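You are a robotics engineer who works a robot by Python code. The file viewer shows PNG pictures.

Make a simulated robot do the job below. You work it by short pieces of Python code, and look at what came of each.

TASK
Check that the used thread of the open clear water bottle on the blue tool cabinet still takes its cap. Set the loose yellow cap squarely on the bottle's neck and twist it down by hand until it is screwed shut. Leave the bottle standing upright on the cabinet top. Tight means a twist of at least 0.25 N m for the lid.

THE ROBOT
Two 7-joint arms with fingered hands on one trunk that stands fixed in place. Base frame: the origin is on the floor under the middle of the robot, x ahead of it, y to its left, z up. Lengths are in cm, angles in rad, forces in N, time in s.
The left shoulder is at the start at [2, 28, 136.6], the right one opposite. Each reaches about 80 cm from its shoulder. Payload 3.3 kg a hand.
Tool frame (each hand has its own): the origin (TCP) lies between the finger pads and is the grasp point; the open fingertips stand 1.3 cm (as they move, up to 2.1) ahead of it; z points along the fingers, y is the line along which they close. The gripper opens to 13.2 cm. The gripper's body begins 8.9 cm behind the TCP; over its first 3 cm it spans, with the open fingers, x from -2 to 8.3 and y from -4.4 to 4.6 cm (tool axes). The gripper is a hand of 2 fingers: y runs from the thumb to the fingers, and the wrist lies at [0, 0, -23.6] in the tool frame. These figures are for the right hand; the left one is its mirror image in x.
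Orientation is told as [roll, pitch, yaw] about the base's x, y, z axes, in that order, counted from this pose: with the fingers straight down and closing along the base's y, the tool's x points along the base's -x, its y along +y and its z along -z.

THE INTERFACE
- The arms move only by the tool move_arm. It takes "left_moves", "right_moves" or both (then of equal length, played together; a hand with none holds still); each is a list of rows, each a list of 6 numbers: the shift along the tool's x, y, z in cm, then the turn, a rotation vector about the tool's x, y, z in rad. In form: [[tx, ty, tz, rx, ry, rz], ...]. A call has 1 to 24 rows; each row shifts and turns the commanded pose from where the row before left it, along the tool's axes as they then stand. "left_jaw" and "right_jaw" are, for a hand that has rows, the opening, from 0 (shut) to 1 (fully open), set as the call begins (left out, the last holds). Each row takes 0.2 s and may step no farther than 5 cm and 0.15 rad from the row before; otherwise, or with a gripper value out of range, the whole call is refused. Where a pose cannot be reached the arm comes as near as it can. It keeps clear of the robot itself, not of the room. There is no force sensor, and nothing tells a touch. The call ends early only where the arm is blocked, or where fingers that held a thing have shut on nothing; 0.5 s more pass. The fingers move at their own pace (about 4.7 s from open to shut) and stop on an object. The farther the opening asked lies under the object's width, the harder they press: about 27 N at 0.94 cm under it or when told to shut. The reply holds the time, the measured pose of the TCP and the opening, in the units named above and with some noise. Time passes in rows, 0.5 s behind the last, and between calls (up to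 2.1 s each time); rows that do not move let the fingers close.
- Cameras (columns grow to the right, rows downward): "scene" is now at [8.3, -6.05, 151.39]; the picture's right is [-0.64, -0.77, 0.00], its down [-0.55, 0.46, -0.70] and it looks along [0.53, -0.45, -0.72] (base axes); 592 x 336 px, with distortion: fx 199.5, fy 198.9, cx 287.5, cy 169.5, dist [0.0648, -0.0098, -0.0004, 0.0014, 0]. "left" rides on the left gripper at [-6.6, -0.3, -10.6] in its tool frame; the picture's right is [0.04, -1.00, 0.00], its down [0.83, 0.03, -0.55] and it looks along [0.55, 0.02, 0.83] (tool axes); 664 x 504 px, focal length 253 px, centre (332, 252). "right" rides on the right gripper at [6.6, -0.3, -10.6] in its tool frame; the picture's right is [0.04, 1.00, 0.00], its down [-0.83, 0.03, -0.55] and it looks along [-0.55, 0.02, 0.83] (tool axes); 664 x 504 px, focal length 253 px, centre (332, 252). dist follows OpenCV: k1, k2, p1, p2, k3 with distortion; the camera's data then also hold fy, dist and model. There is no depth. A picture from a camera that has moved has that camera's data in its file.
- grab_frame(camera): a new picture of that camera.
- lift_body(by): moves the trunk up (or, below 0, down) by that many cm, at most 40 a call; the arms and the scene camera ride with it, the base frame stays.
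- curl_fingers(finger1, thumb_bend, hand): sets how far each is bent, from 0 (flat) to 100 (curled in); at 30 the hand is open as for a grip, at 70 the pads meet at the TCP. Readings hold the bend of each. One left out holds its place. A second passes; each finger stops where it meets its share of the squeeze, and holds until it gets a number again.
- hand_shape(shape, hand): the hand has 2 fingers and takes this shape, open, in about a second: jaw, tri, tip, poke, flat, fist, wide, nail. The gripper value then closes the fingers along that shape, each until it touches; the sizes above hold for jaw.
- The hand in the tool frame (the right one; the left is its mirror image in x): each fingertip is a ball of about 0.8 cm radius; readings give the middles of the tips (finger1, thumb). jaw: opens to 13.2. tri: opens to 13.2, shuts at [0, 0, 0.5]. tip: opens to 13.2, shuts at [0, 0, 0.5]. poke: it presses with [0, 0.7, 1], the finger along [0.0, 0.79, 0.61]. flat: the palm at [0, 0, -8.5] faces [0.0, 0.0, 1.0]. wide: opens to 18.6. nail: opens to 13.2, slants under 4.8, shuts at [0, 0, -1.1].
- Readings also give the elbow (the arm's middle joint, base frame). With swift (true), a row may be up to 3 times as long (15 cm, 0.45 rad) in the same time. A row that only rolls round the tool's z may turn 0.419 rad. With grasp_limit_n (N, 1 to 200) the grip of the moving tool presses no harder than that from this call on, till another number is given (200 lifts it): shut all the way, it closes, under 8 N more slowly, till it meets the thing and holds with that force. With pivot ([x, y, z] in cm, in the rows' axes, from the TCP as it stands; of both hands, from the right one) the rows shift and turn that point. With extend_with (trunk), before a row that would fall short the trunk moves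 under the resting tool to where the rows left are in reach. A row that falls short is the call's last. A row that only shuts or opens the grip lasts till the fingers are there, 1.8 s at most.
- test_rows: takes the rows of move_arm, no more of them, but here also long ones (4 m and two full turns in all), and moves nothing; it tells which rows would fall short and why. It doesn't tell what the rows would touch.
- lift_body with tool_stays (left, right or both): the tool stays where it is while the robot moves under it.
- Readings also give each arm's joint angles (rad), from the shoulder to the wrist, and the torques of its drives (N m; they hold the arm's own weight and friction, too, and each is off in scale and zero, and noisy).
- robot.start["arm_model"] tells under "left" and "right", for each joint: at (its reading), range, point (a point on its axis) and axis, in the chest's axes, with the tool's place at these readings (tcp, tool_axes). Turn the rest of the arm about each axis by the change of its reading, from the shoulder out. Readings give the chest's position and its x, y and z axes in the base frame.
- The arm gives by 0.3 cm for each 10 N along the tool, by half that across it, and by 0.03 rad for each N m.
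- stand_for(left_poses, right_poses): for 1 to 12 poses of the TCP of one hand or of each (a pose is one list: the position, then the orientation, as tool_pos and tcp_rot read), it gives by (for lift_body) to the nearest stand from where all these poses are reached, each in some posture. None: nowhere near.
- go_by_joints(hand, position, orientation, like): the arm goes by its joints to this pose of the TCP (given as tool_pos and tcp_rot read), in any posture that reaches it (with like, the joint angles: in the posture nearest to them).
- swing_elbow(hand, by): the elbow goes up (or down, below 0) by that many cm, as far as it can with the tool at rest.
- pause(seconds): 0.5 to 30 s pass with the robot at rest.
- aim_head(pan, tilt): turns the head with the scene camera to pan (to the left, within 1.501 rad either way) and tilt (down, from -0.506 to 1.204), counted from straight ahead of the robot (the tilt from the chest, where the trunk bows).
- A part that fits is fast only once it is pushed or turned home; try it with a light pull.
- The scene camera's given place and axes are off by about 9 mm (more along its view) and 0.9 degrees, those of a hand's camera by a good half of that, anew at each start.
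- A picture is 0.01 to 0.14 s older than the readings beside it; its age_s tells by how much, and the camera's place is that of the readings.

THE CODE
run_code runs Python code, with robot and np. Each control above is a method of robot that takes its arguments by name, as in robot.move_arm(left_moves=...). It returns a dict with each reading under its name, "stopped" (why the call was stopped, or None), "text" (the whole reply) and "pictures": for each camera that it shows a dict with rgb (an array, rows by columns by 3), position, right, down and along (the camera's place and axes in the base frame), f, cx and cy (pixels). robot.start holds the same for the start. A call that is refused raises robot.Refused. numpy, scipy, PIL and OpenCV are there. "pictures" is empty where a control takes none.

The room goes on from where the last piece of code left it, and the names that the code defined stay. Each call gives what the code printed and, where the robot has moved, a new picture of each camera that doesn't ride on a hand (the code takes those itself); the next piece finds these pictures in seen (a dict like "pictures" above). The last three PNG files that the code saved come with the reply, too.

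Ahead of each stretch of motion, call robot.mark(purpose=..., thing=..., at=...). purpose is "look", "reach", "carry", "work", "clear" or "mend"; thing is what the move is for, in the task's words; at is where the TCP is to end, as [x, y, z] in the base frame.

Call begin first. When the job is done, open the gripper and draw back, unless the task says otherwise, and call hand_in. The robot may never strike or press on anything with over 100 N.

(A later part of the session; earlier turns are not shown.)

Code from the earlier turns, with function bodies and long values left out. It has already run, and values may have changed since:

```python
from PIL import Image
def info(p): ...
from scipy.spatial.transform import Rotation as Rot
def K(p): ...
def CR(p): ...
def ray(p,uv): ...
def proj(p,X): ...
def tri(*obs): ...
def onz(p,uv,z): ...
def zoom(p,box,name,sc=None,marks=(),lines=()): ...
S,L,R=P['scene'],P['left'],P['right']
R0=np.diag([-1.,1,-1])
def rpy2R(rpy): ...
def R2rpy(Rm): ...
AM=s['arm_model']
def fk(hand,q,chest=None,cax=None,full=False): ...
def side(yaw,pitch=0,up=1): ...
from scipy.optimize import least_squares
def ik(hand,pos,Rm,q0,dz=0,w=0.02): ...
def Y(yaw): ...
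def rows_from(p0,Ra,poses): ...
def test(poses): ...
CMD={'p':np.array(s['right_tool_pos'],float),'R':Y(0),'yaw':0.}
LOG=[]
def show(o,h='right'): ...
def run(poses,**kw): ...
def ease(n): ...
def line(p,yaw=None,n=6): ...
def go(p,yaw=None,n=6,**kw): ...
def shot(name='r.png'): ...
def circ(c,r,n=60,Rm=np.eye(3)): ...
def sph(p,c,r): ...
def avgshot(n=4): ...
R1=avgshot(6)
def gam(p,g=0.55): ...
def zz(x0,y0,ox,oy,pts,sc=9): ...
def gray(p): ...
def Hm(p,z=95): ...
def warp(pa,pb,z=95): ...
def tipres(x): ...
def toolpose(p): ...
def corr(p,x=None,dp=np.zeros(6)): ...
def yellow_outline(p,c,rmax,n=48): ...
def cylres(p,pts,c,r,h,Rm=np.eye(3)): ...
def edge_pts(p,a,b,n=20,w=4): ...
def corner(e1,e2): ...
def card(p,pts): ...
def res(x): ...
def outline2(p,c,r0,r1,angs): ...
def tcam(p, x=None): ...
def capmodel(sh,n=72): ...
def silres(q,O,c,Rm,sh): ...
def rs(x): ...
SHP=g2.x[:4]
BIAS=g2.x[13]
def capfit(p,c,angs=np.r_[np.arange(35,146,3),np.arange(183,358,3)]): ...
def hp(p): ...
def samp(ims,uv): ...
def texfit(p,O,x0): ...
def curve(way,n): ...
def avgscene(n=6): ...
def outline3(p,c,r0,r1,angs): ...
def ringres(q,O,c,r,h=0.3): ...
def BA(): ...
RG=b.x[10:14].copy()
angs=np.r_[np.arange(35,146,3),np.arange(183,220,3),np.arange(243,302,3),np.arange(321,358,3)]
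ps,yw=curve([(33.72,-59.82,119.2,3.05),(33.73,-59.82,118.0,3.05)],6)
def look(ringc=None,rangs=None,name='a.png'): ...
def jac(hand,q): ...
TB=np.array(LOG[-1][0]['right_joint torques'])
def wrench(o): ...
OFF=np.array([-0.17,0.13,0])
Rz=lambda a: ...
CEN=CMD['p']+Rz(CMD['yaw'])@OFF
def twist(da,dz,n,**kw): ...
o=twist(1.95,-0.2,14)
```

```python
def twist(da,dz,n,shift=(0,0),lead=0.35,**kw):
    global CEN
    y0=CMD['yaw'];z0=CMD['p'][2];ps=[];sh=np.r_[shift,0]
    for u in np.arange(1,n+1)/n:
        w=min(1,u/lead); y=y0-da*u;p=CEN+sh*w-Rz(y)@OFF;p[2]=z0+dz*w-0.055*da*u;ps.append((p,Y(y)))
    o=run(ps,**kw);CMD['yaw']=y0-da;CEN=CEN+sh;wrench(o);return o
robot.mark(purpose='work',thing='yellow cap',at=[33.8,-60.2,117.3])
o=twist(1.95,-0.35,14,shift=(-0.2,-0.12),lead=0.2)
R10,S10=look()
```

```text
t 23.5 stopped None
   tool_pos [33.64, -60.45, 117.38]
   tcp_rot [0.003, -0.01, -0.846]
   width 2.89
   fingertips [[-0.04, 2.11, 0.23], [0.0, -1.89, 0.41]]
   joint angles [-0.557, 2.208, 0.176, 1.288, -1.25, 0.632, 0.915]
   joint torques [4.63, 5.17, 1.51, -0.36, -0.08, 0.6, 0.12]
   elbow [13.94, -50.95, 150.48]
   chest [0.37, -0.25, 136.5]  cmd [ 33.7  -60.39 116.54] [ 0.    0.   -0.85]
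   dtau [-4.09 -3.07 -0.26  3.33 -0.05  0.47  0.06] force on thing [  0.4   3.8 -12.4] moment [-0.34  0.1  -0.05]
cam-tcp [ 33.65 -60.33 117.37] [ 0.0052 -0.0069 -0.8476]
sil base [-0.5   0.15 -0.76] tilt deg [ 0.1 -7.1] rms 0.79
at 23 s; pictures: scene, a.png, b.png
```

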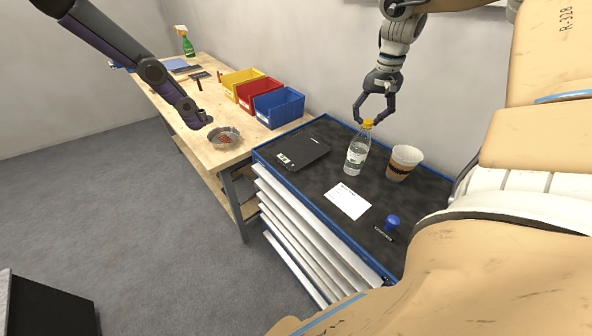

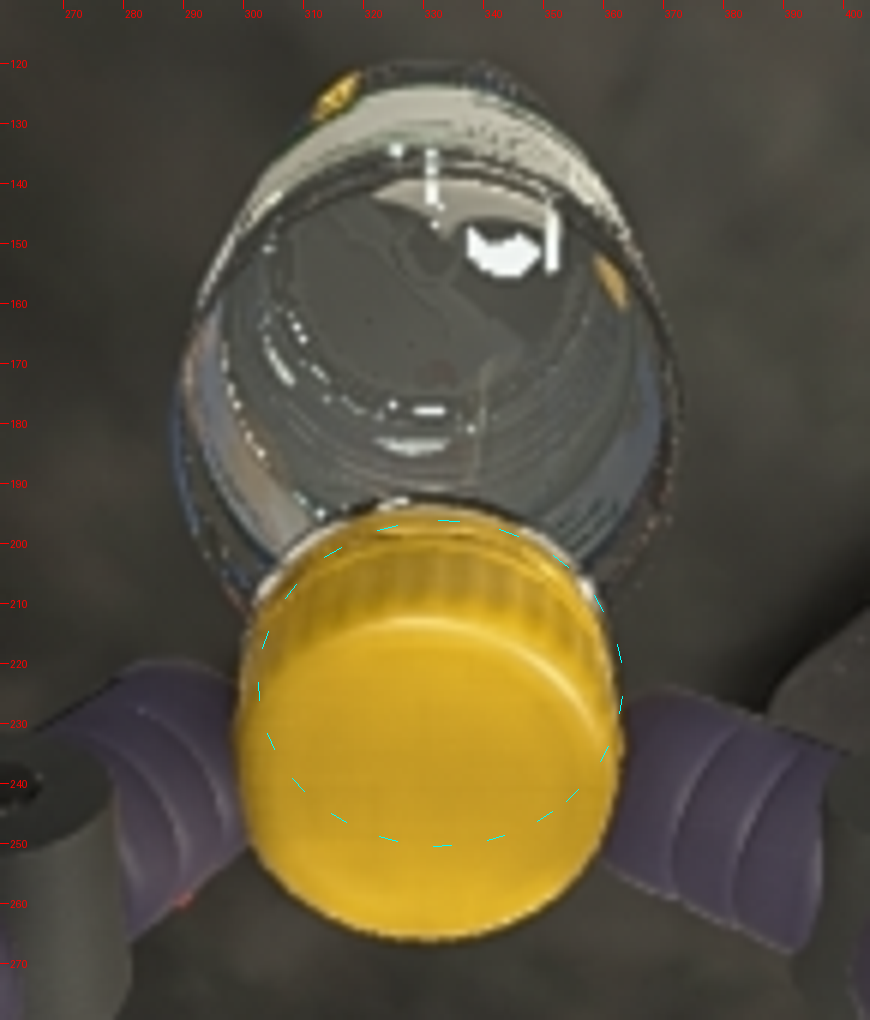

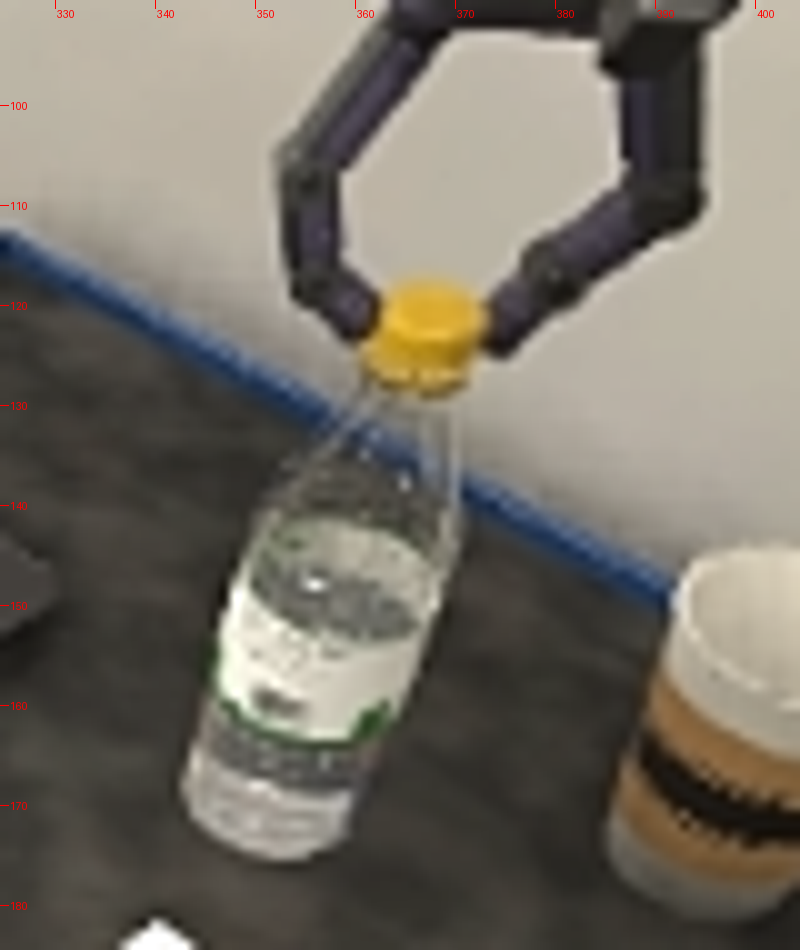

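```python
robot.mark(purpose='work',thing='yellow cap',at=[33.5,-60.1,117.2])
o=twist(1.9,-0.25,14,lead=0.2)
R11,S11=look()
```

```text
t 26.6 stopped None
   tool_pos [33.63, -59.94, 117.13]
   tcp_rot [0.002, 0.002, -2.74]
   width 2.92
   fingertips [[-0.04, 2.11, 0.23], [-0.07, -1.82, 0.34]]
   joint angles [-0.578, 2.176, 0.248, 1.281, -1.307, 0.593, 2.787]
   joint torques [2.36, 4.03, 0.23, -0.37, -0.13, 0.42, 0.25]
   elbow [13.44, -51.73, 149.42]
   chest [0.32, -0.19, 136.57]  cmd [ 33.48 -60.12 116.19] [ 0.    0.   -2.75]
   dtau [-6.36 -4.21 -1.54  3.32 -0.1   0.29  0.19] force on thing [  0.6   2.9 -18.1] moment [-0.31  0.14 -0.18]
cam-tcp [ 33.52 -60.   117.09] [ 0.0029  0.0045 -2.7423]
sil base [-0.55  0.17 -0.65] tilt deg [ 0.5 -7.4] rms 0.8
at 27 s; pictures: scene, a.png, b.png
```

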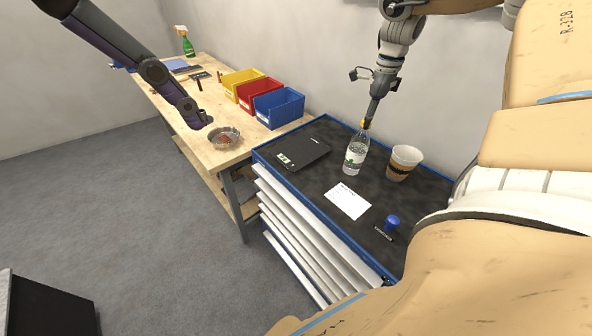

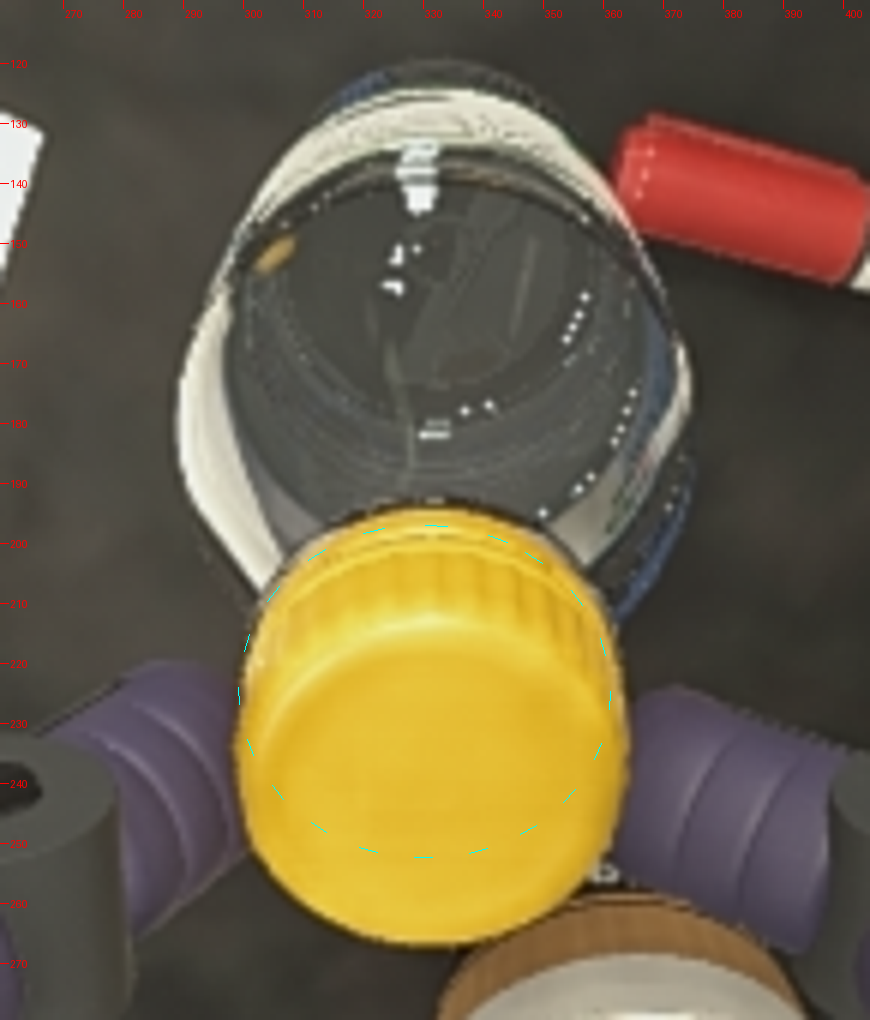

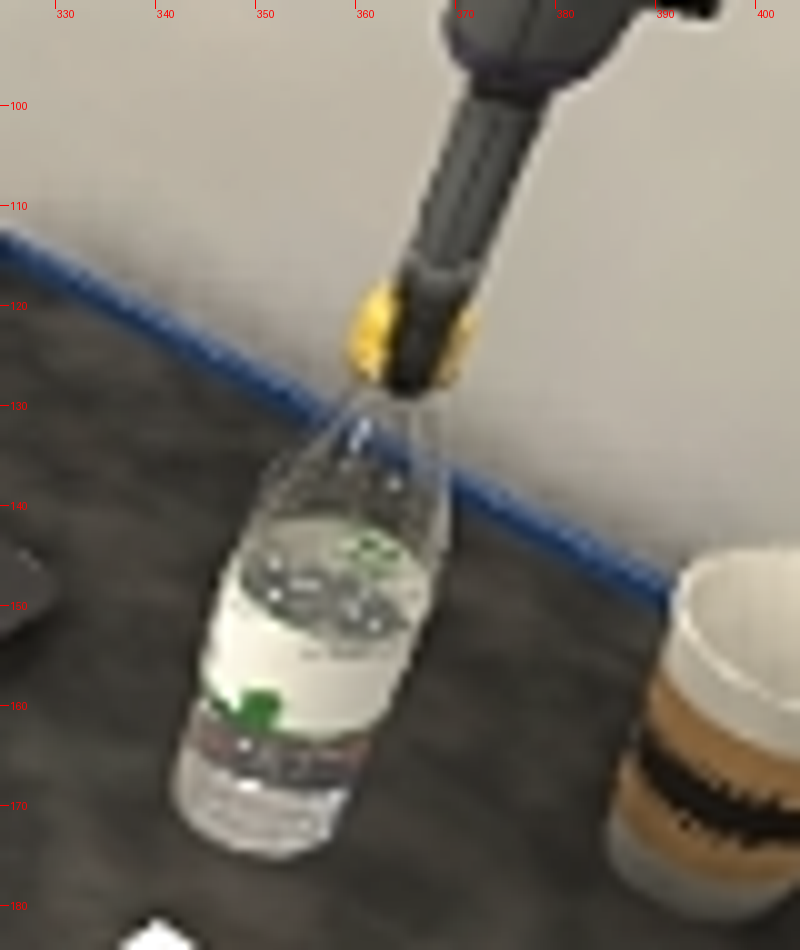

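```python
def seq(lst,**kw):
    ps=[]
    for y,z in lst:
        p=CEN-Rz(y)@OFF;p[2]=z;ps.append((p,Y(y)))
    o=run(ps,**kw);CMD['yaw']=lst[-1][0];wrench(o);return o
robot.mark(purpose='work',thing='yellow cap',at=[33.8,-60.4,117.3])
y0=CMD['yaw']
o=seq([(y0,116.6),(y0+0.01,117.0),(y0+0.08,117.15)]+[(y0+0.08+0.143*k,117.15) for k in range(1,15)])
R12,S12=look()
```

```text
t 30.4 stopped None
   tool_pos [33.86, -60.38, 117.45]
   tcp_rot [0.0, 0.002, -0.668]
   width 2.82
   fingertips [[0.0, 2.17, 0.35], [0.05, -1.8, 0.47]]
   joint angles [-0.499, 2.391, -0.201, 1.407, -0.799, 0.817, 0.99]
   joint torques [7.78, 8.49, 1.22, -3.7, -0.01, 0.15, 0.0]
   elbow [14.66, -48.04, 153.42]
   chest [0.45, -0.31, 136.54]  cmd [ 33.74 -60.38 117.15] [ 0.     0.    -0.668]
   dtau [-0.94  0.25 -0.55 -0.01  0.02  0.02 -0.06] force on thing [-0.1 -0.4 -1. ] moment [0.04 0.05 0.06]
cam-tcp [ 33.64 -60.41 117.4 ] [ 0.0015  0.0031 -0.6659]
sil base [-0.56  0.21 -0.88] tilt deg [-0.8 -5.4] rms 0.81
at 30 s; pictures: scene, a.png, b.png
```

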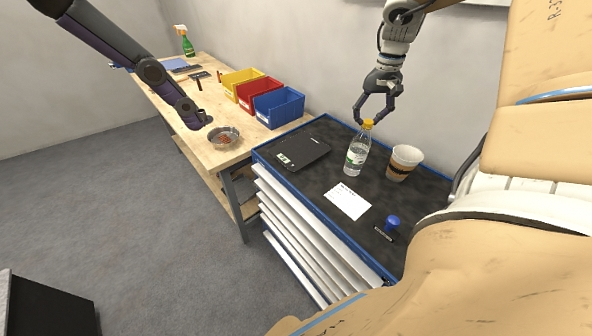

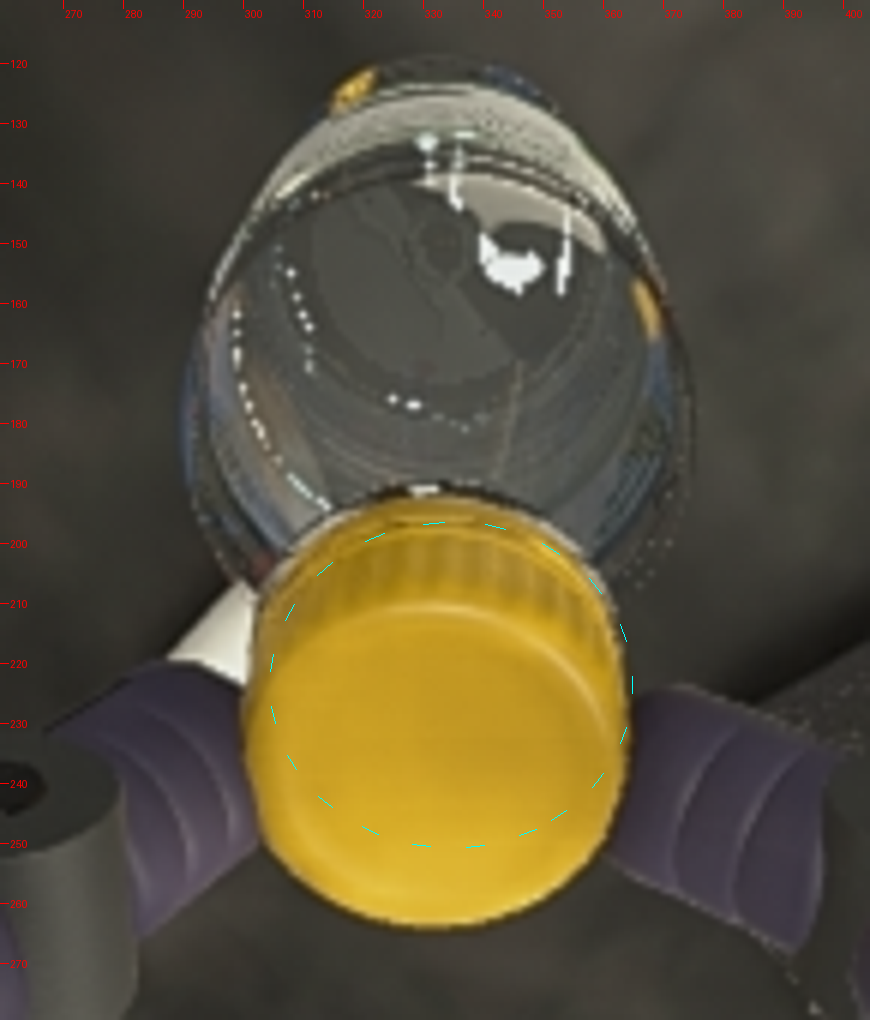

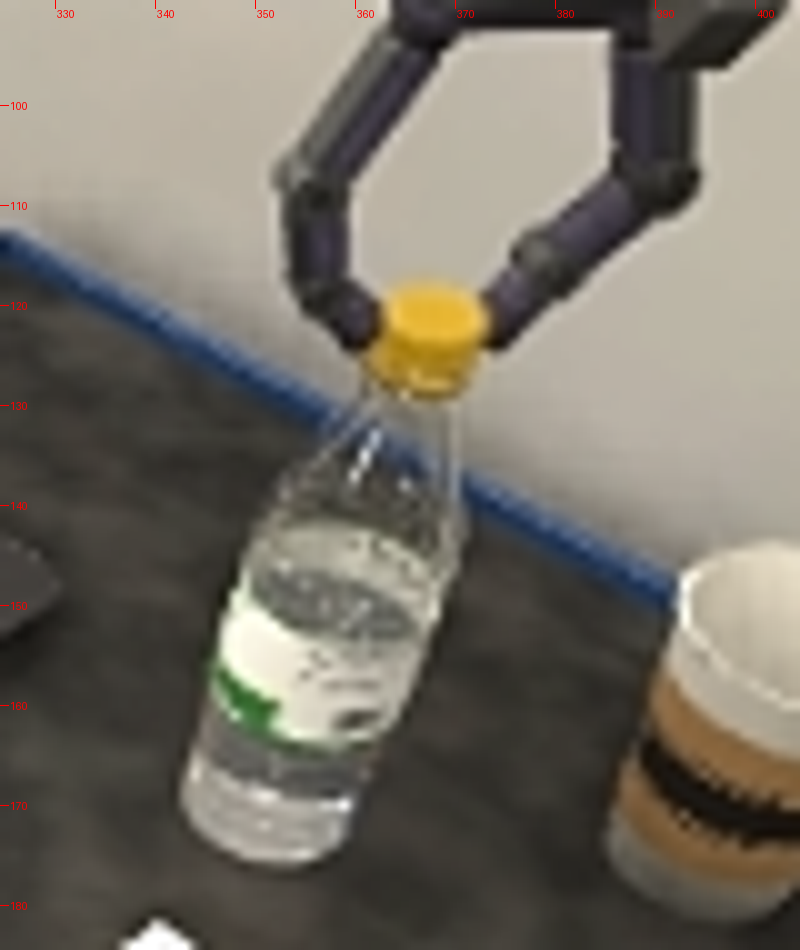

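```python
robot.mark(purpose='work',thing='yellow cap',at=[33.7,-60.3,117.0])
y0=CMD['yaw']
o=seq([(y0,116.7),(y0,116.2),(y0-0.01,115.75),(y0-0.04,115.4),(y0-0.12,115.35),(y0-0.2,115.35),(y0-0.28,115.35)])
R13,S13=look()
```

```text
t 32.6 stopped stopped in row 7 (right hand): the held thing left the tool; the commanded pose is now the measured one
   tool_pos [33.7, -60.3, 115.77]
   tcp_rot [-0.003, 0.0, -0.952]
   width 1.08
   fingertips [[0.0, 1.2, 0.47], [-0.03, -1.23, 0.38]]
   joint angles [-0.527, 2.332, -0.124, 1.41, -0.867, 0.744, 1.246]
   joint torques [7.97, 8.46, 2.08, -3.86, 0.07, 0.27, 0.03]
   elbow [14.56, -49.23, 152.49]
   chest [0.34, -0.36, 136.47]  cmd [ 33.68 -60.39 115.35] [ 0.     0.    -0.948]
   dtau [-0.75  0.22  0.31 -0.17  0.1   0.14 -0.03] force on thing [ 0.4  0.4 -0.3] moment [0.02 0.07 0.03]
cam-tcp [ 33.68 -60.16 115.56] [-0.002  -0.0011 -0.9516]
sil base [-0.43 -0.14 -0.78] tilt deg [-20.6 -28.5] rms 1.75
at 33 s; pictures: scene, a.png, b.png
```

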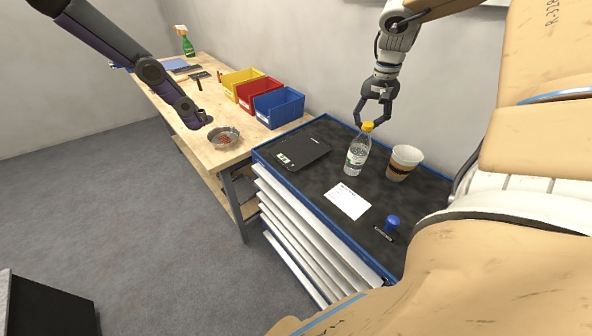

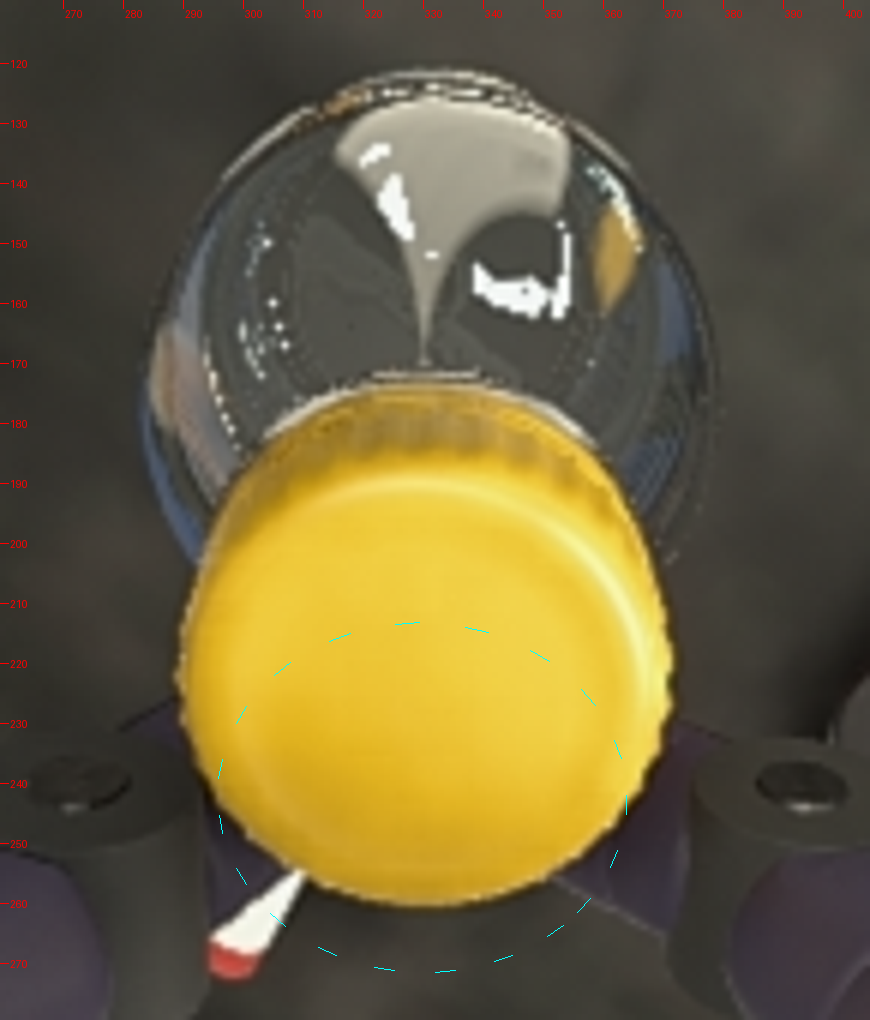

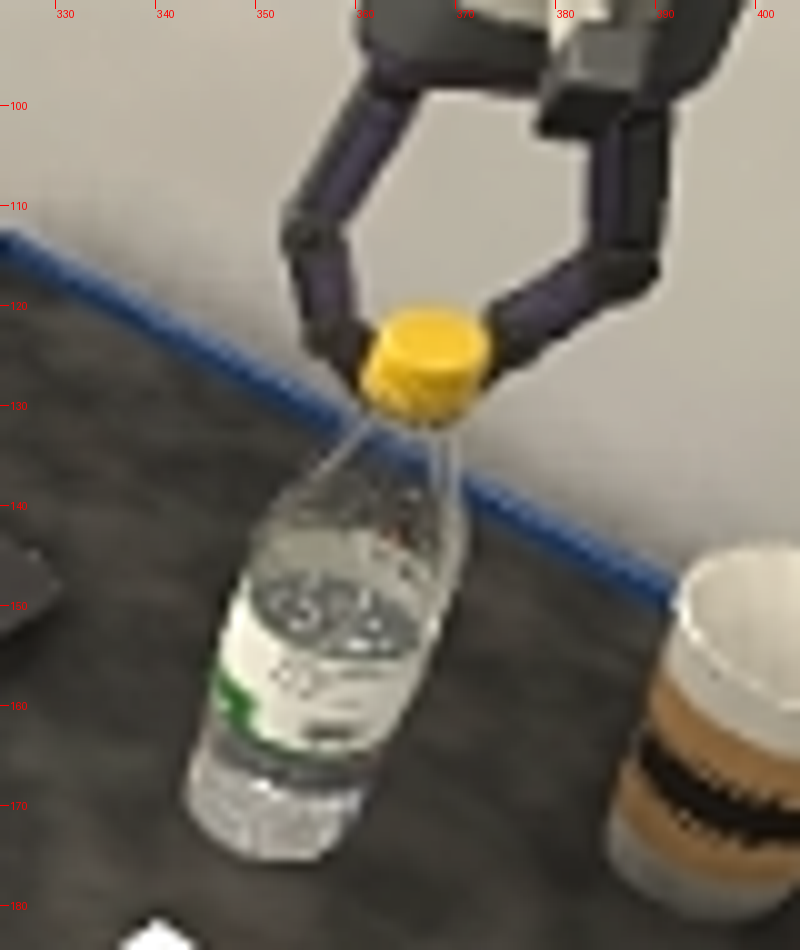

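```python
R14=avgshot(5); S14=avgscene(); print(toolpose(R14)[0],R2rpy(toolpose(R14)[1]))
Image.fromarray(R14['rgb']).save('r.png'); zoom(S14,(325,90,405,185),'b.png',10)
O=outline2(R14,(330,218),25,52,np.r_[np.arange(-10,190,4)]); q=tcam(R14)
for ty in (-3,-5,-7):
    f=least_squares(lambda x:silres(q,O,x[:3],Rot.from_rotvec([0,np.radians(ty),0]).as_matrix(),SHP)-BIAS,[-1.5,0,0.3],loss='soft_l1',f_scale=.4); print(ty,f.x.round(2),f.fun.std().round(2))
zoom(R14,(260,110,405,290),'a.png',5,marks=O)
```

```text
[ 33.68428715 -60.16186862 115.55643317] [-0.00196895 -0.00106021 -0.95161039]
-3 [-1.84  0.13  0.64] 0.21
-5 [-1.82  0.13  0.63] 0.18
-7 [-1.8   0.13  0.63] 0.17
at 33 s; pictures: r.png, b.png, a.png
```

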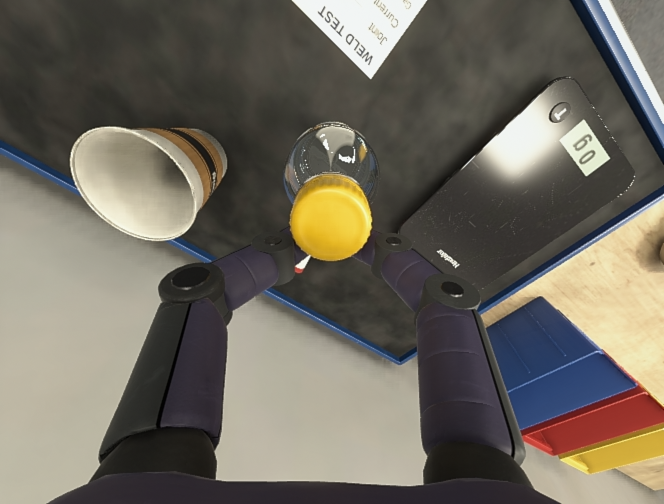

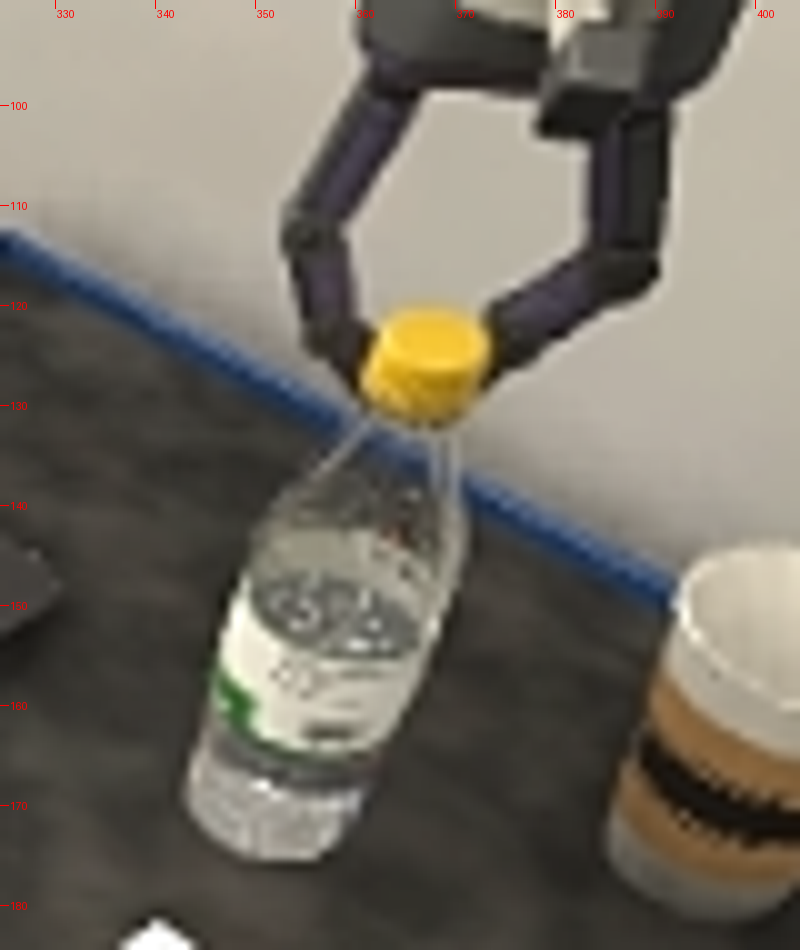

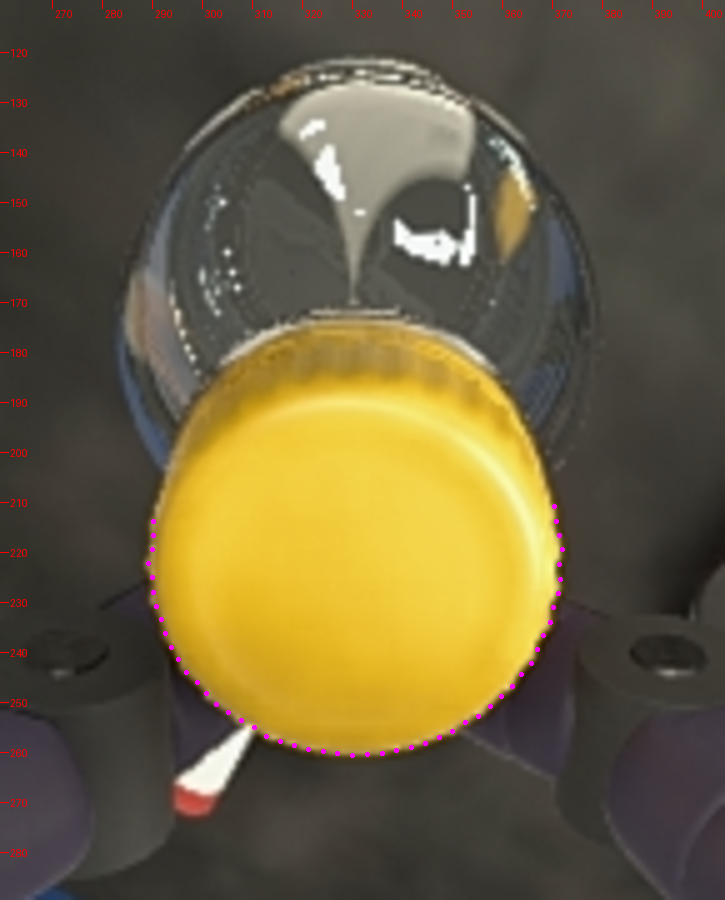

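```python
CMD['p']=np.array([33.70,-60.34,115.45]);CMD['R']=rpy2R([-0.002,-0.001,-0.9516]);CMD['yaw']=-0.9516
robot.mark(purpose='mend',thing='water bottle',at=[33.7,-60.3,115.6])
p=CMD['p'].copy()
o=run([(p,Y(CMD['yaw']))],right_jaw=0.16)
o=run([(p,Y(CMD['yaw']))]*3,right_jaw=0.36)
R15=avgshot(5); S15=avgscene(); print(toolpose(R15)[0],R2rpy(toolpose(R15)[1]))
zoom(S15,(325,90,405,185),'b.png',10); zoom(R15,(230,110,435,340),'a.png',4)
```

```text
t 33.3 stopped None
   tool_pos [33.81, -60.39, 115.65]
   tcp_rot [-0.003, 0.001, -0.952]
   width 2.23
   fingertips [[0.02, 1.99, 0.46], [0.0, -1.87, 0.51]]
   joint angles [-0.529, 2.332, -0.124, 1.407, -0.866, 0.745, 1.246]
   joint torques [7.91, 8.42, 2.07, -4.1, 0.07, 0.3, 0.03]
   elbow [14.56, -49.23, 152.49]
   chest [0.38, -0.41, 136.48]  cmd [ 33.7  -60.34 115.45] [ 0.     0.    -0.952]
t 34.6 stopped None
   tool_pos [33.82, -60.4, 115.64]
   tcp_rot [-0.003, 0.001, -0.952]
   width 4.8
   fingertips [[-0.05, 3.24, 0.53], [-0.01, -3.15, 0.56]]
   joint angles [-0.529, 2.332, -0.124, 1.407, -0.866, 0.745, 1.246]
   joint torques [8.45, 8.66, 2.09, -3.82, 0.02, 0.14, 0.05]
   elbow [14.56, -49.23, 152.49]
   chest [0.43, -0.41, 136.58]  cmd [ 33.7  -60.34 115.45] [ 0.     0.    -0.952]
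[ 33.6332479  -60.45239334 115.35629318] [-0.00121922 -0.00100692 -0.95298667]
at 35 s; pictures: scene, b.png, a.png
```

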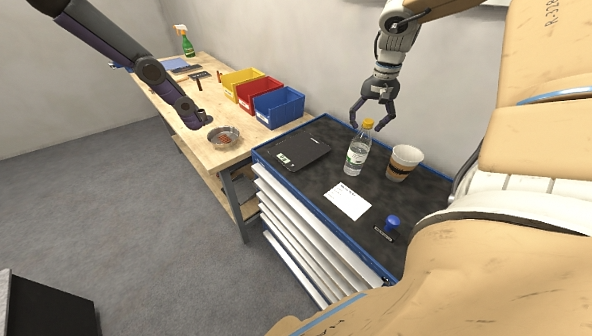

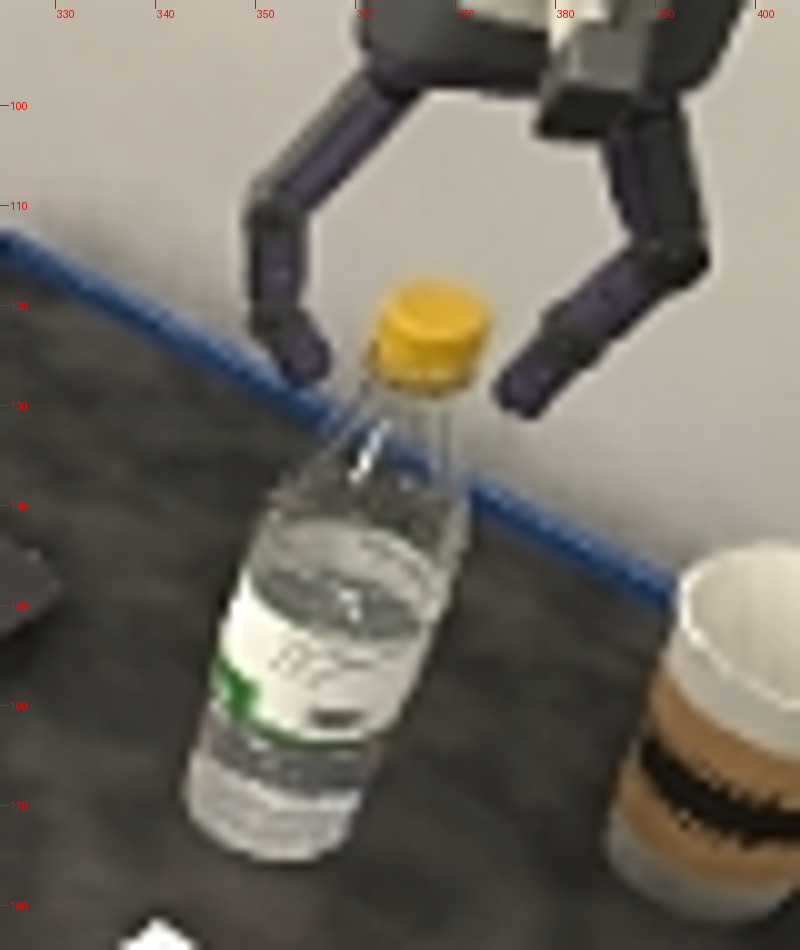

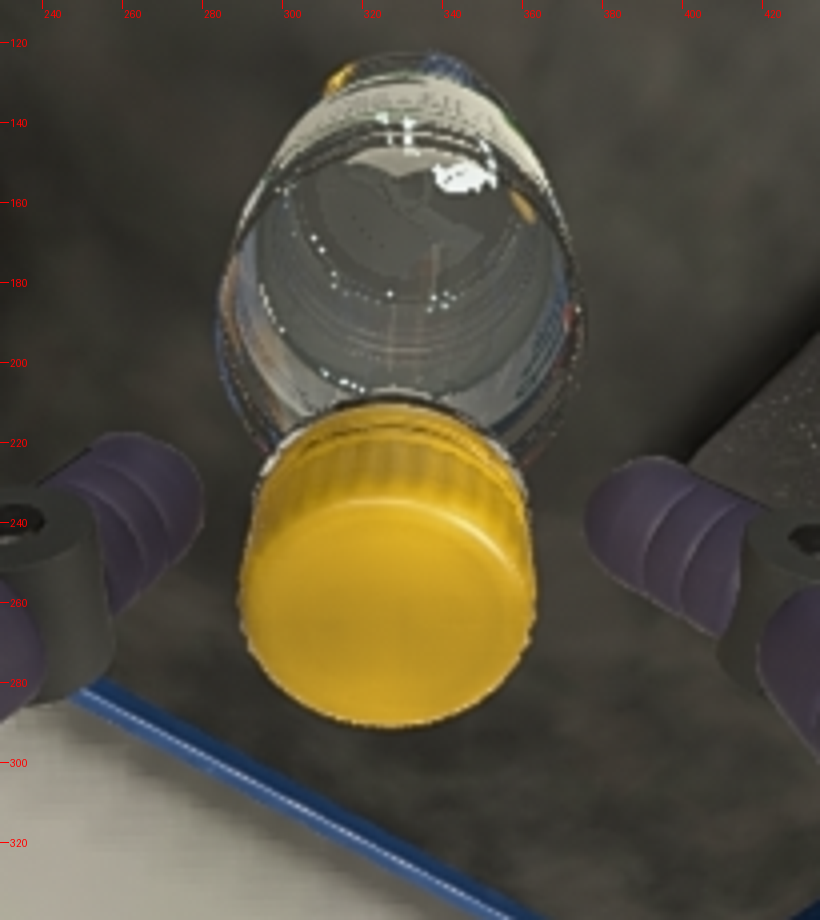

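```python
O=outline2(R15,(326,258),22,48,np.r_[np.arange(-10,190,4)]); q=tcam(R15)
f=least_squares(lambda x:silres(q,O,x[:3],np.eye(3),SHP)-BIAS,[0,0,0.3],loss='soft_l1',f_scale=.4); print(f.x.round(2),f.fun.std().round(2)); X15=f.x
q=corr(R1); B0=np.r_[RG[:2],95.72]
zoom(R1,(0,40,200,240),'a.png',5,lines=[proj(q,circ(B0+[0,0,h],2.85)) for h in (1,5,10)])
q=corr(R); zoom(R,(90,115,230,215),'b.png',7,lines=[proj(q,circ(B0+[0,0,h],2.85)) for h in (1,5,10)])
qr=np.array(o['right_joint angles']);ql=np.array(o['left_joint angles']); print(ql,o['left_tool_pos'],o['left_tcp_rot'])
def marg(h,q):
    lo,hi=np.array(AM[h]['range']).T; return round(min(np.min((q-lo)[:6]),np.min((hi-q)[:6])),2)
for x in (30,35,40):
  for y in (-28,-22,-16,-10):
    q,e,el=ik('right',np.array([x,y,121.]),Y(0.5),qr); out=f'{x},{y} R e={e:.2f} m={marg("right",q)} {q.round(2)} | L:'
    for pit in (0,0.2,0.4):
        best=[]
        for yaw in (-1.0,-1.3,-1.6):
            q2,e2,el2=ik('left',np.array([x,y,110.]),side(yaw,pit,1),np.array([1.2,-0.3,-1.2,1,0,0,0.])); best.append((round(e2,2),yaw))
        out+=f' p{pit}:{min(best)}'
    print(out)
```

```text
[-0.07  0.01  0.52] 0.21
[ 2.889 -0.3   -2.293  1.23   0.003  1.518 -0.681] [28.04, -4.03, 140.1] [0.002, 0.002, 0.0]
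30,-28 R e=0.00 m=0.0 [-0.45  2.57  0.69  2.24 -0.93  0.61  0.96] | L: p0:(np.float64(0.0), -1.6) p0.2:(np.float64(0.0), -1.6) p0.4:(np.float64(0.0), -1.6)
30,-22 R e=0.00 m=0.0 [-0.85  2.57  1.31  2.19 -1.33  0.57  1.11] | L: p0:(np.float64(0.0), -1.6) p0.2:(np.float64(0.0), -1.6) p0.4:(np.float64(0.0), -1.6)
30,-16 R e=3.66 m=0.0 [-1.02  2.57  1.55  2.22 -1.41  0.51  1.21] | L: p0:(np.float64(0.0), -1.6) p0.2:(np.float64(0.0), -1.6) p0.4:(np.float64(0.0), -1.6)
30,-10 R e=7.76 m=0.0 [-1.02  2.57  1.55  2.25 -1.29  0.48  1.28] | L: p0:(np.float64(0.0), -1.6) p0.2:(np.float64(0.0), -1.6) p0.4:(np.float64(0.0), -1.6)
35,-28 R e=0.00 m=0.0 [-0.66  2.57  0.86  1.99 -1.14  0.61  0.78] | L: p0:(np.float64(0.0), -1.6) p0.2:(np.float64(0.0), -1.6) p0.4:(np.float64(0.0), -1.6)
35,-22 R e=1.16 m=0.0 [-0.98  2.57  1.37  1.98 -1.47  0.5   0.88] | L: p0:(np.float64(0.0), -1.6) p0.2:(np.float64(0.0), -1.6) p0.4:(np.float64(0.0), -1.6)
35,-16 R e=4.76 m=0.0 [-1.08  2.57  1.53  2.04 -1.47  0.45  1.01] | L: p0:(np.float64(0.0), -1.6) p0.2:(np.float64(0.0), -1.6) p0.4:(np.float64(0.0), -1.6)
35,-10 R e=8.68 m=0.0 [-1.08  2.57  1.54  2.09 -1.35  0.42  1.11] | L: p0:(np.float64(0.0), -1.6) p0.2:(np.float64(0.0), -1.6) p0.4:(np.float64(0.0), -1.6)
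40,-28 R e=0.39 m=0.0 [-0.94  2.57  1.16  1.68 -1.47  0.51  0.53] | L: p0:(np.float64(0.0), -1.3) p0.2:(np.float64(0.0), -1.6) p0.4:(np.float64(0.0), -1.6)
40,-22 R e=3.04 m=0.0 [-1.02  2.57  1.34  1.8  -1.47  0.45  0.71] | L: p0:(np.float64(0.0), -1.6) p0.2:(np.float64(0.0), -1.6) p0.4:(np.float64(0.0), -1.6)
40,-16 R e=6.30 m=0.0 [-1.11  2.57  1.49  1.88 -1.47  0.39  0.84] | L: p0:(np.float64(0.0), -1.6) p0.2:(np.float64(0.0), -1.6) p0.4:(np.float64(0.0), -1.6)
40,-10 R e=9.98 m=0.0 [-1.14  2.57  1.53  1.95 -1.37  0.36  0.95] | L: p0:(np.float64(0.0), -1.6) p0.2:(np.float64(0.0), -1.6) p0.4:(np.float64(0.0), -1.6)
at 35 s; pictures: a.png, b.png
```

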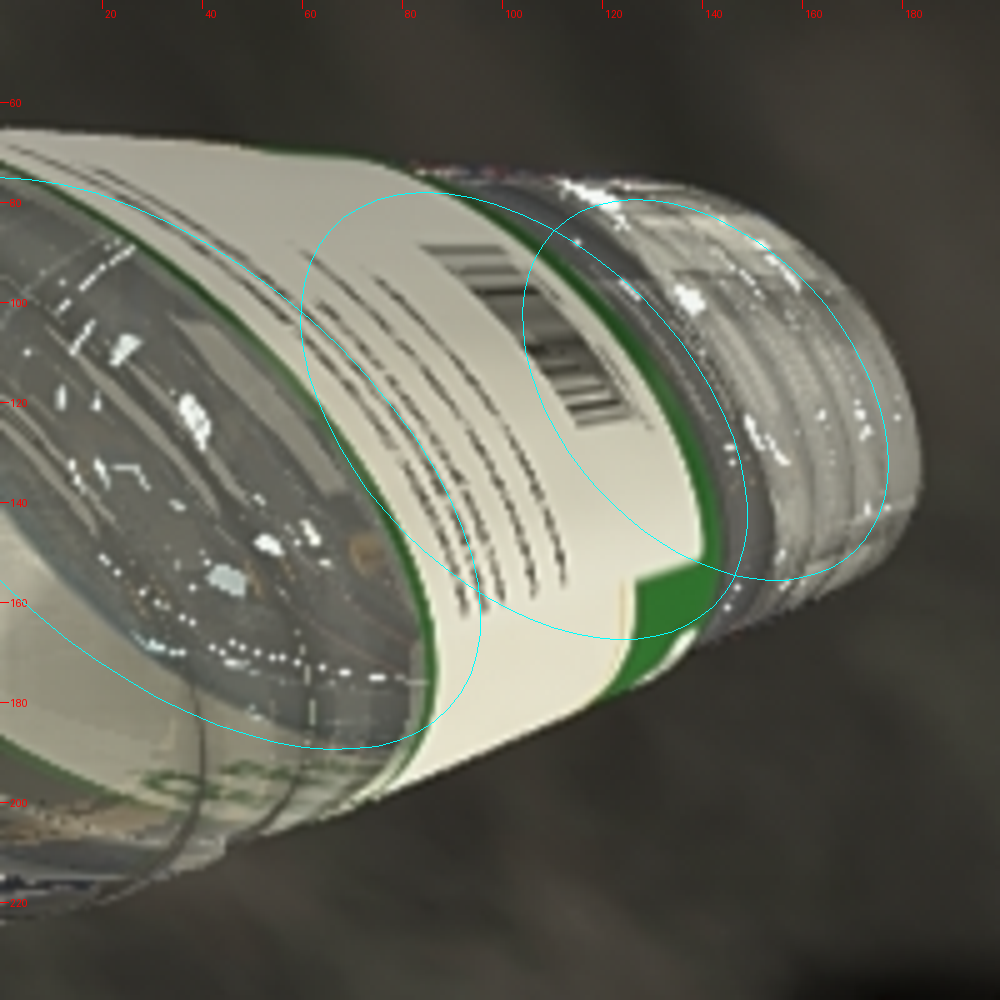

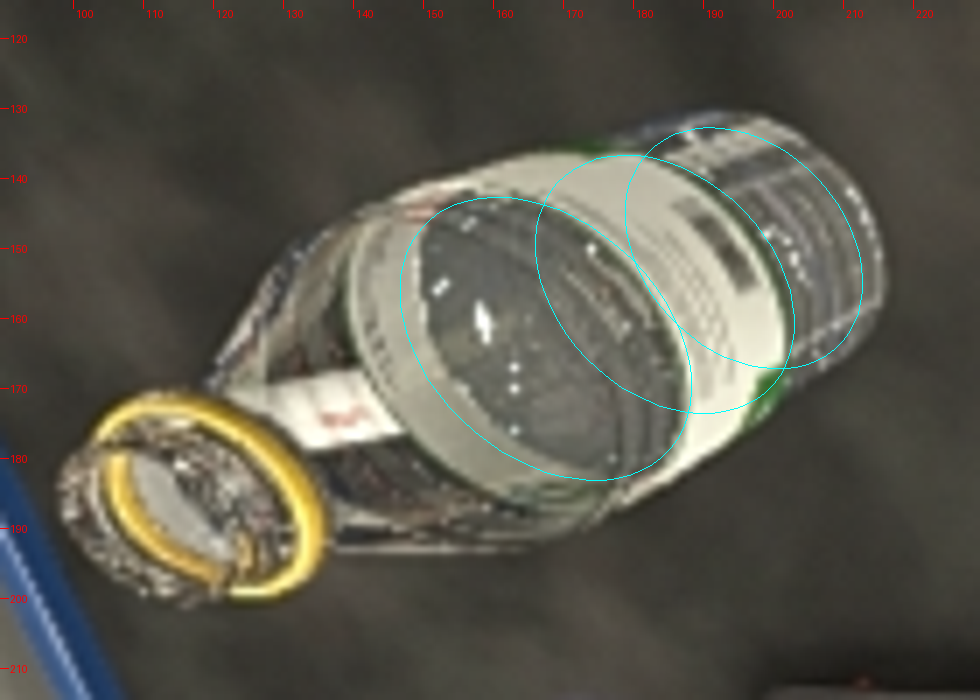

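```python
import time
LC={'p':np.array([28.1,-3.95,140.05]),'R':rpy2R([0.002,0.002,0])}
t0=time.time()
for x,y,z in [(36,-30,121),(36,-26,121),(33,-24,121),(33,-20,121),(36,-26,126),(33,-24,130)]:
    ps=[((33.7,-60.3,121),Y(-0.95)),((x,y,z),Y(-0.3))]
    t=robot.test_rows(right_moves=rows_from(CMD['p'],CMD['R'],ps)); print('R',x,y,z,t['text'].split('right fingertips')[0][:300])
for x,y,z in [(36,-28,109),(33,-24,109),(36,-28,116)]:
  for pit in (0.1,0.4):
    for yaw in (-1.3,-1.65):
      for up in (1,-1):
        Rm=side(yaw,pit,up);p=np.array([x,y,z]);ps=[(p-9*Rm[:,2],Rm),(p,Rm)]
        t=robot.test_rows(left_moves=rows_from(LC['p'],LC['R'],ps)); print('L',x,y,z,pit,yaw,up,t['text'].split('left fingertips')[0][:330].replace('\n',' | '))
print(time.time()-t0)
```

```text
R 36 -30 121 every row is in reach

R 36 -26 121 every row is in reach

R 33 -24 121 every row is in reach

R 33 -20 121 right hand would fall short: row 2 (row 2: joint 2, 5 at its end (1 is at the shoulder); short by 3.1 cm and 0.052 rad; another posture of the arm reaches the last pose; with extend_with the robot looks for a place from which the rows are in reach)

R 36 -26 126 right hand would fall short: row 2 (row 2: joint 2, 5 at its end (1 is at the shoulder); short by 1.4 cm and 0.017 rad; another posture of the arm reaches the last pose; with extend_with the robot looks for a place from which the rows are in reach)

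R 33 -24 130 right hand would fall short: row 2 (row 2: joint 2, 5 at its end (1 is at the shoulder); short by 3.4 cm and 0.052 rad; another posture of the arm reaches the last pose; with extend_with the robot looks for a place from which the rows are in reach)

L 36 -28 109 0.1 -1.3 1 left hand would fall short: row 1, 2 (row 1: joint 3, 7 at its end (1 is at the shoulder); short by 3.5 cm and 0.192 rad; the last pose is in reach with the trunk moved by -5.0 cm; with extend_with the robot looks for a place from which the rows are in reach) | 
L 36 -28 109 0.1 -1.3 -1 every row is in reach | 
L 36 -28 109 0.1 -1.65 1 left hand would fall short: row 2 (row 2: the arm would meet the robot's body; short by 3.3 cm and 0.0 rad; the last pose is in reach with the trunk moved by -5.0 cm; with extend_with the robot looks for a place from which the rows are in reach) | 
L 36 -28 109 0.1 -1.65 -1 left hand would fall short: row 2 (row 2: the arm would meet the robot's body; short by 1.2 cm and 0.0 rad; the last pose is in reach with the trunk moved by -5.0 cm; with extend_with the robot looks for a place from which the rows are in reach) | 
L 36 -28 109 0.4 -1.3 1 left hand would fall short: row 2 (row 2: the arm would meet the robot's body; short by 2.1 cm and 0.0 rad; another posture of the arm reaches the last pose; with extend_with the robot looks for a place from which the rows are in reach) | 
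L 36 -28 109 0.4 -1.3 -1 every row is in reach | 
L 36 -28 109 0.4 -1.65 1 left hand would fall short: row 2 (row 2: the arm would meet the robot's body; short by 2.1 cm and 0.0 rad; the last pose is in reach with the trunk moved by -5.0 cm; with extend_with the robot looks for a place from which the rows are in reach) | 
L 36 -28 109 0.4 -1.65 -1 every row is in reach | 
L 33 -24 109 0.1 -1.3 1 left hand would fall short: row 1, 2 (row 1: joint 3, 7 at its end (1 is at the shoulder); short by 5.3 cm and 0.314 rad; another posture of the arm reaches the last pose; with extend_with the robot looks for a place from which the rows are in reach) | 
L 33 -24 109 0.1 -1.3 -1 every row is in reach | 
L 33 -24 109 0.1 -1.65 1 left hand would fall short: row 1, 2 (row 1: joint 3, 7 at its end (1 is at the shoulder); short by 3.9 cm and 0.262 rad; another posture of the arm reaches the last pose; with extend_with the robot looks for a place from which the rows are in reach) | 
L 33 -24 109 0.1 -1.65 -1 every row is in reach | 
L 33 -24 109 0.4 -1.3 1 every row is in reach | 
L 33 -24 109 0.4 -1.3 -1 every row is in reach | 
L 33 -24 109 0.4 -1.65 1 every row is in reach | 
L 33 -24 109 0.4 -1.65 -1 every row is in reach | 
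L 36 -28 116 0.1 -1.3 1 left hand would fall short: row 1, 2 (row 1: joint 3, 7 at its end (1 is at the shoulder); short by 1.2 cm and 0.087 rad; another posture of the arm reaches the last pose; with extend_with the robot looks for a place from which the rows are in reach) | 
L 36 -28 116 0.1 -1.3 -1 every row is in reach | 
L 36 -28 116 0.1 -1.65 1 every row is in reach | 
L 36 -28 116 0.1 -1.65 -1 every row is in reach | 
L 36 -28 116 0.4 -1.3 1 left hand would fall short: row 2 (row 2: the arm would meet the robot's body; short by 1.1 cm and 0.0 rad; another posture of the arm reaches the last pose; with extend_with the robot looks for a place from which the rows are in reach) | 
L 36 -28 116 0.4 -1.3 -1 every row is in reach | 
L 36 -28 116 0.4 -1.65 1 left hand would fall short: row 2 (row 2: the arm would meet the robot's body; short by 1.0 cm and 0.0 rad; another posture of the arm reaches the last pose; with extend_with the robot looks for a place from which the rows are in reach) | 
L 36 -28 116 0.4 -1.65 -1 every row is in reach | 
13.151038885116577
at 35 s; pictures: scene
```

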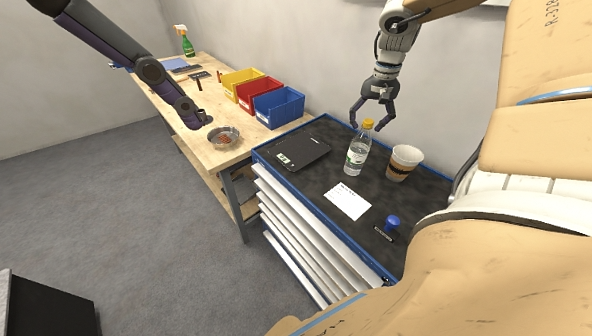

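```python
robot.mark(purpose='mend',thing='yellow cap',at=[33.6,-60.3,117.3])
p=CMD['p']+Rz(CMD['yaw'])@np.array([-0.07,-0.07,1.72])
o=go(p,n=3,right_jaw=0.32)
R16=avgshot(5); print(toolpose(R16)[0],R2rpy(toolpose(R16)[1]))
def topfit(p,c,angs=np.arange(-10,190,4)):
    O=outline2(p,c,18,42,angs); q=tcam(p)
    f=least_squares(lambda x:silres(q,O,x[:3],np.eye(3),SHP)-BIAS,[0,0,-1],loss='soft_l1',f_scale=.4); print('top fit',f.x.round(2),f.fun.std().round(2)); return f.x,O
x,O=topfit(R16,(328,240))
q=tcam(R16)
zoom(R16,(250,180,410,290),'a.png',7,marks=O,lines=[sph(q,R0@np.array([0,t[1],.5]),r) for t,r in zip(o['right_fingertips'],(.8,.9))])
```

```text
t 35.7 stopped None
   tool_pos [33.59, -60.27, 117.41]
   tcp_rot [-0.003, 0.001, -0.952]
   width 4.04
   fingertips [[0.0, 2.92, 0.49], [-0.02, -2.84, 0.49]]
   joint angles [-0.496, 2.358, -0.14, 1.398, -0.89, 0.784, 1.227]
   joint torques [8.09, 8.97, 2.0, -4.0, -0.01, 0.17, 0.06]
   elbow [14.26, -48.53, 152.96]
   chest [0.44, -0.41, 136.58]  cmd [ 33.6  -60.32 117.17] [ 0.     0.    -0.952]
[ 33.49880865 -60.21939581 117.26928984] [-0.0028866  -0.00001692 -0.95182888]
top fit [ 0.06  0.08 -1.33] 2.14
at 36 s; pictures: scene, a.png
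```

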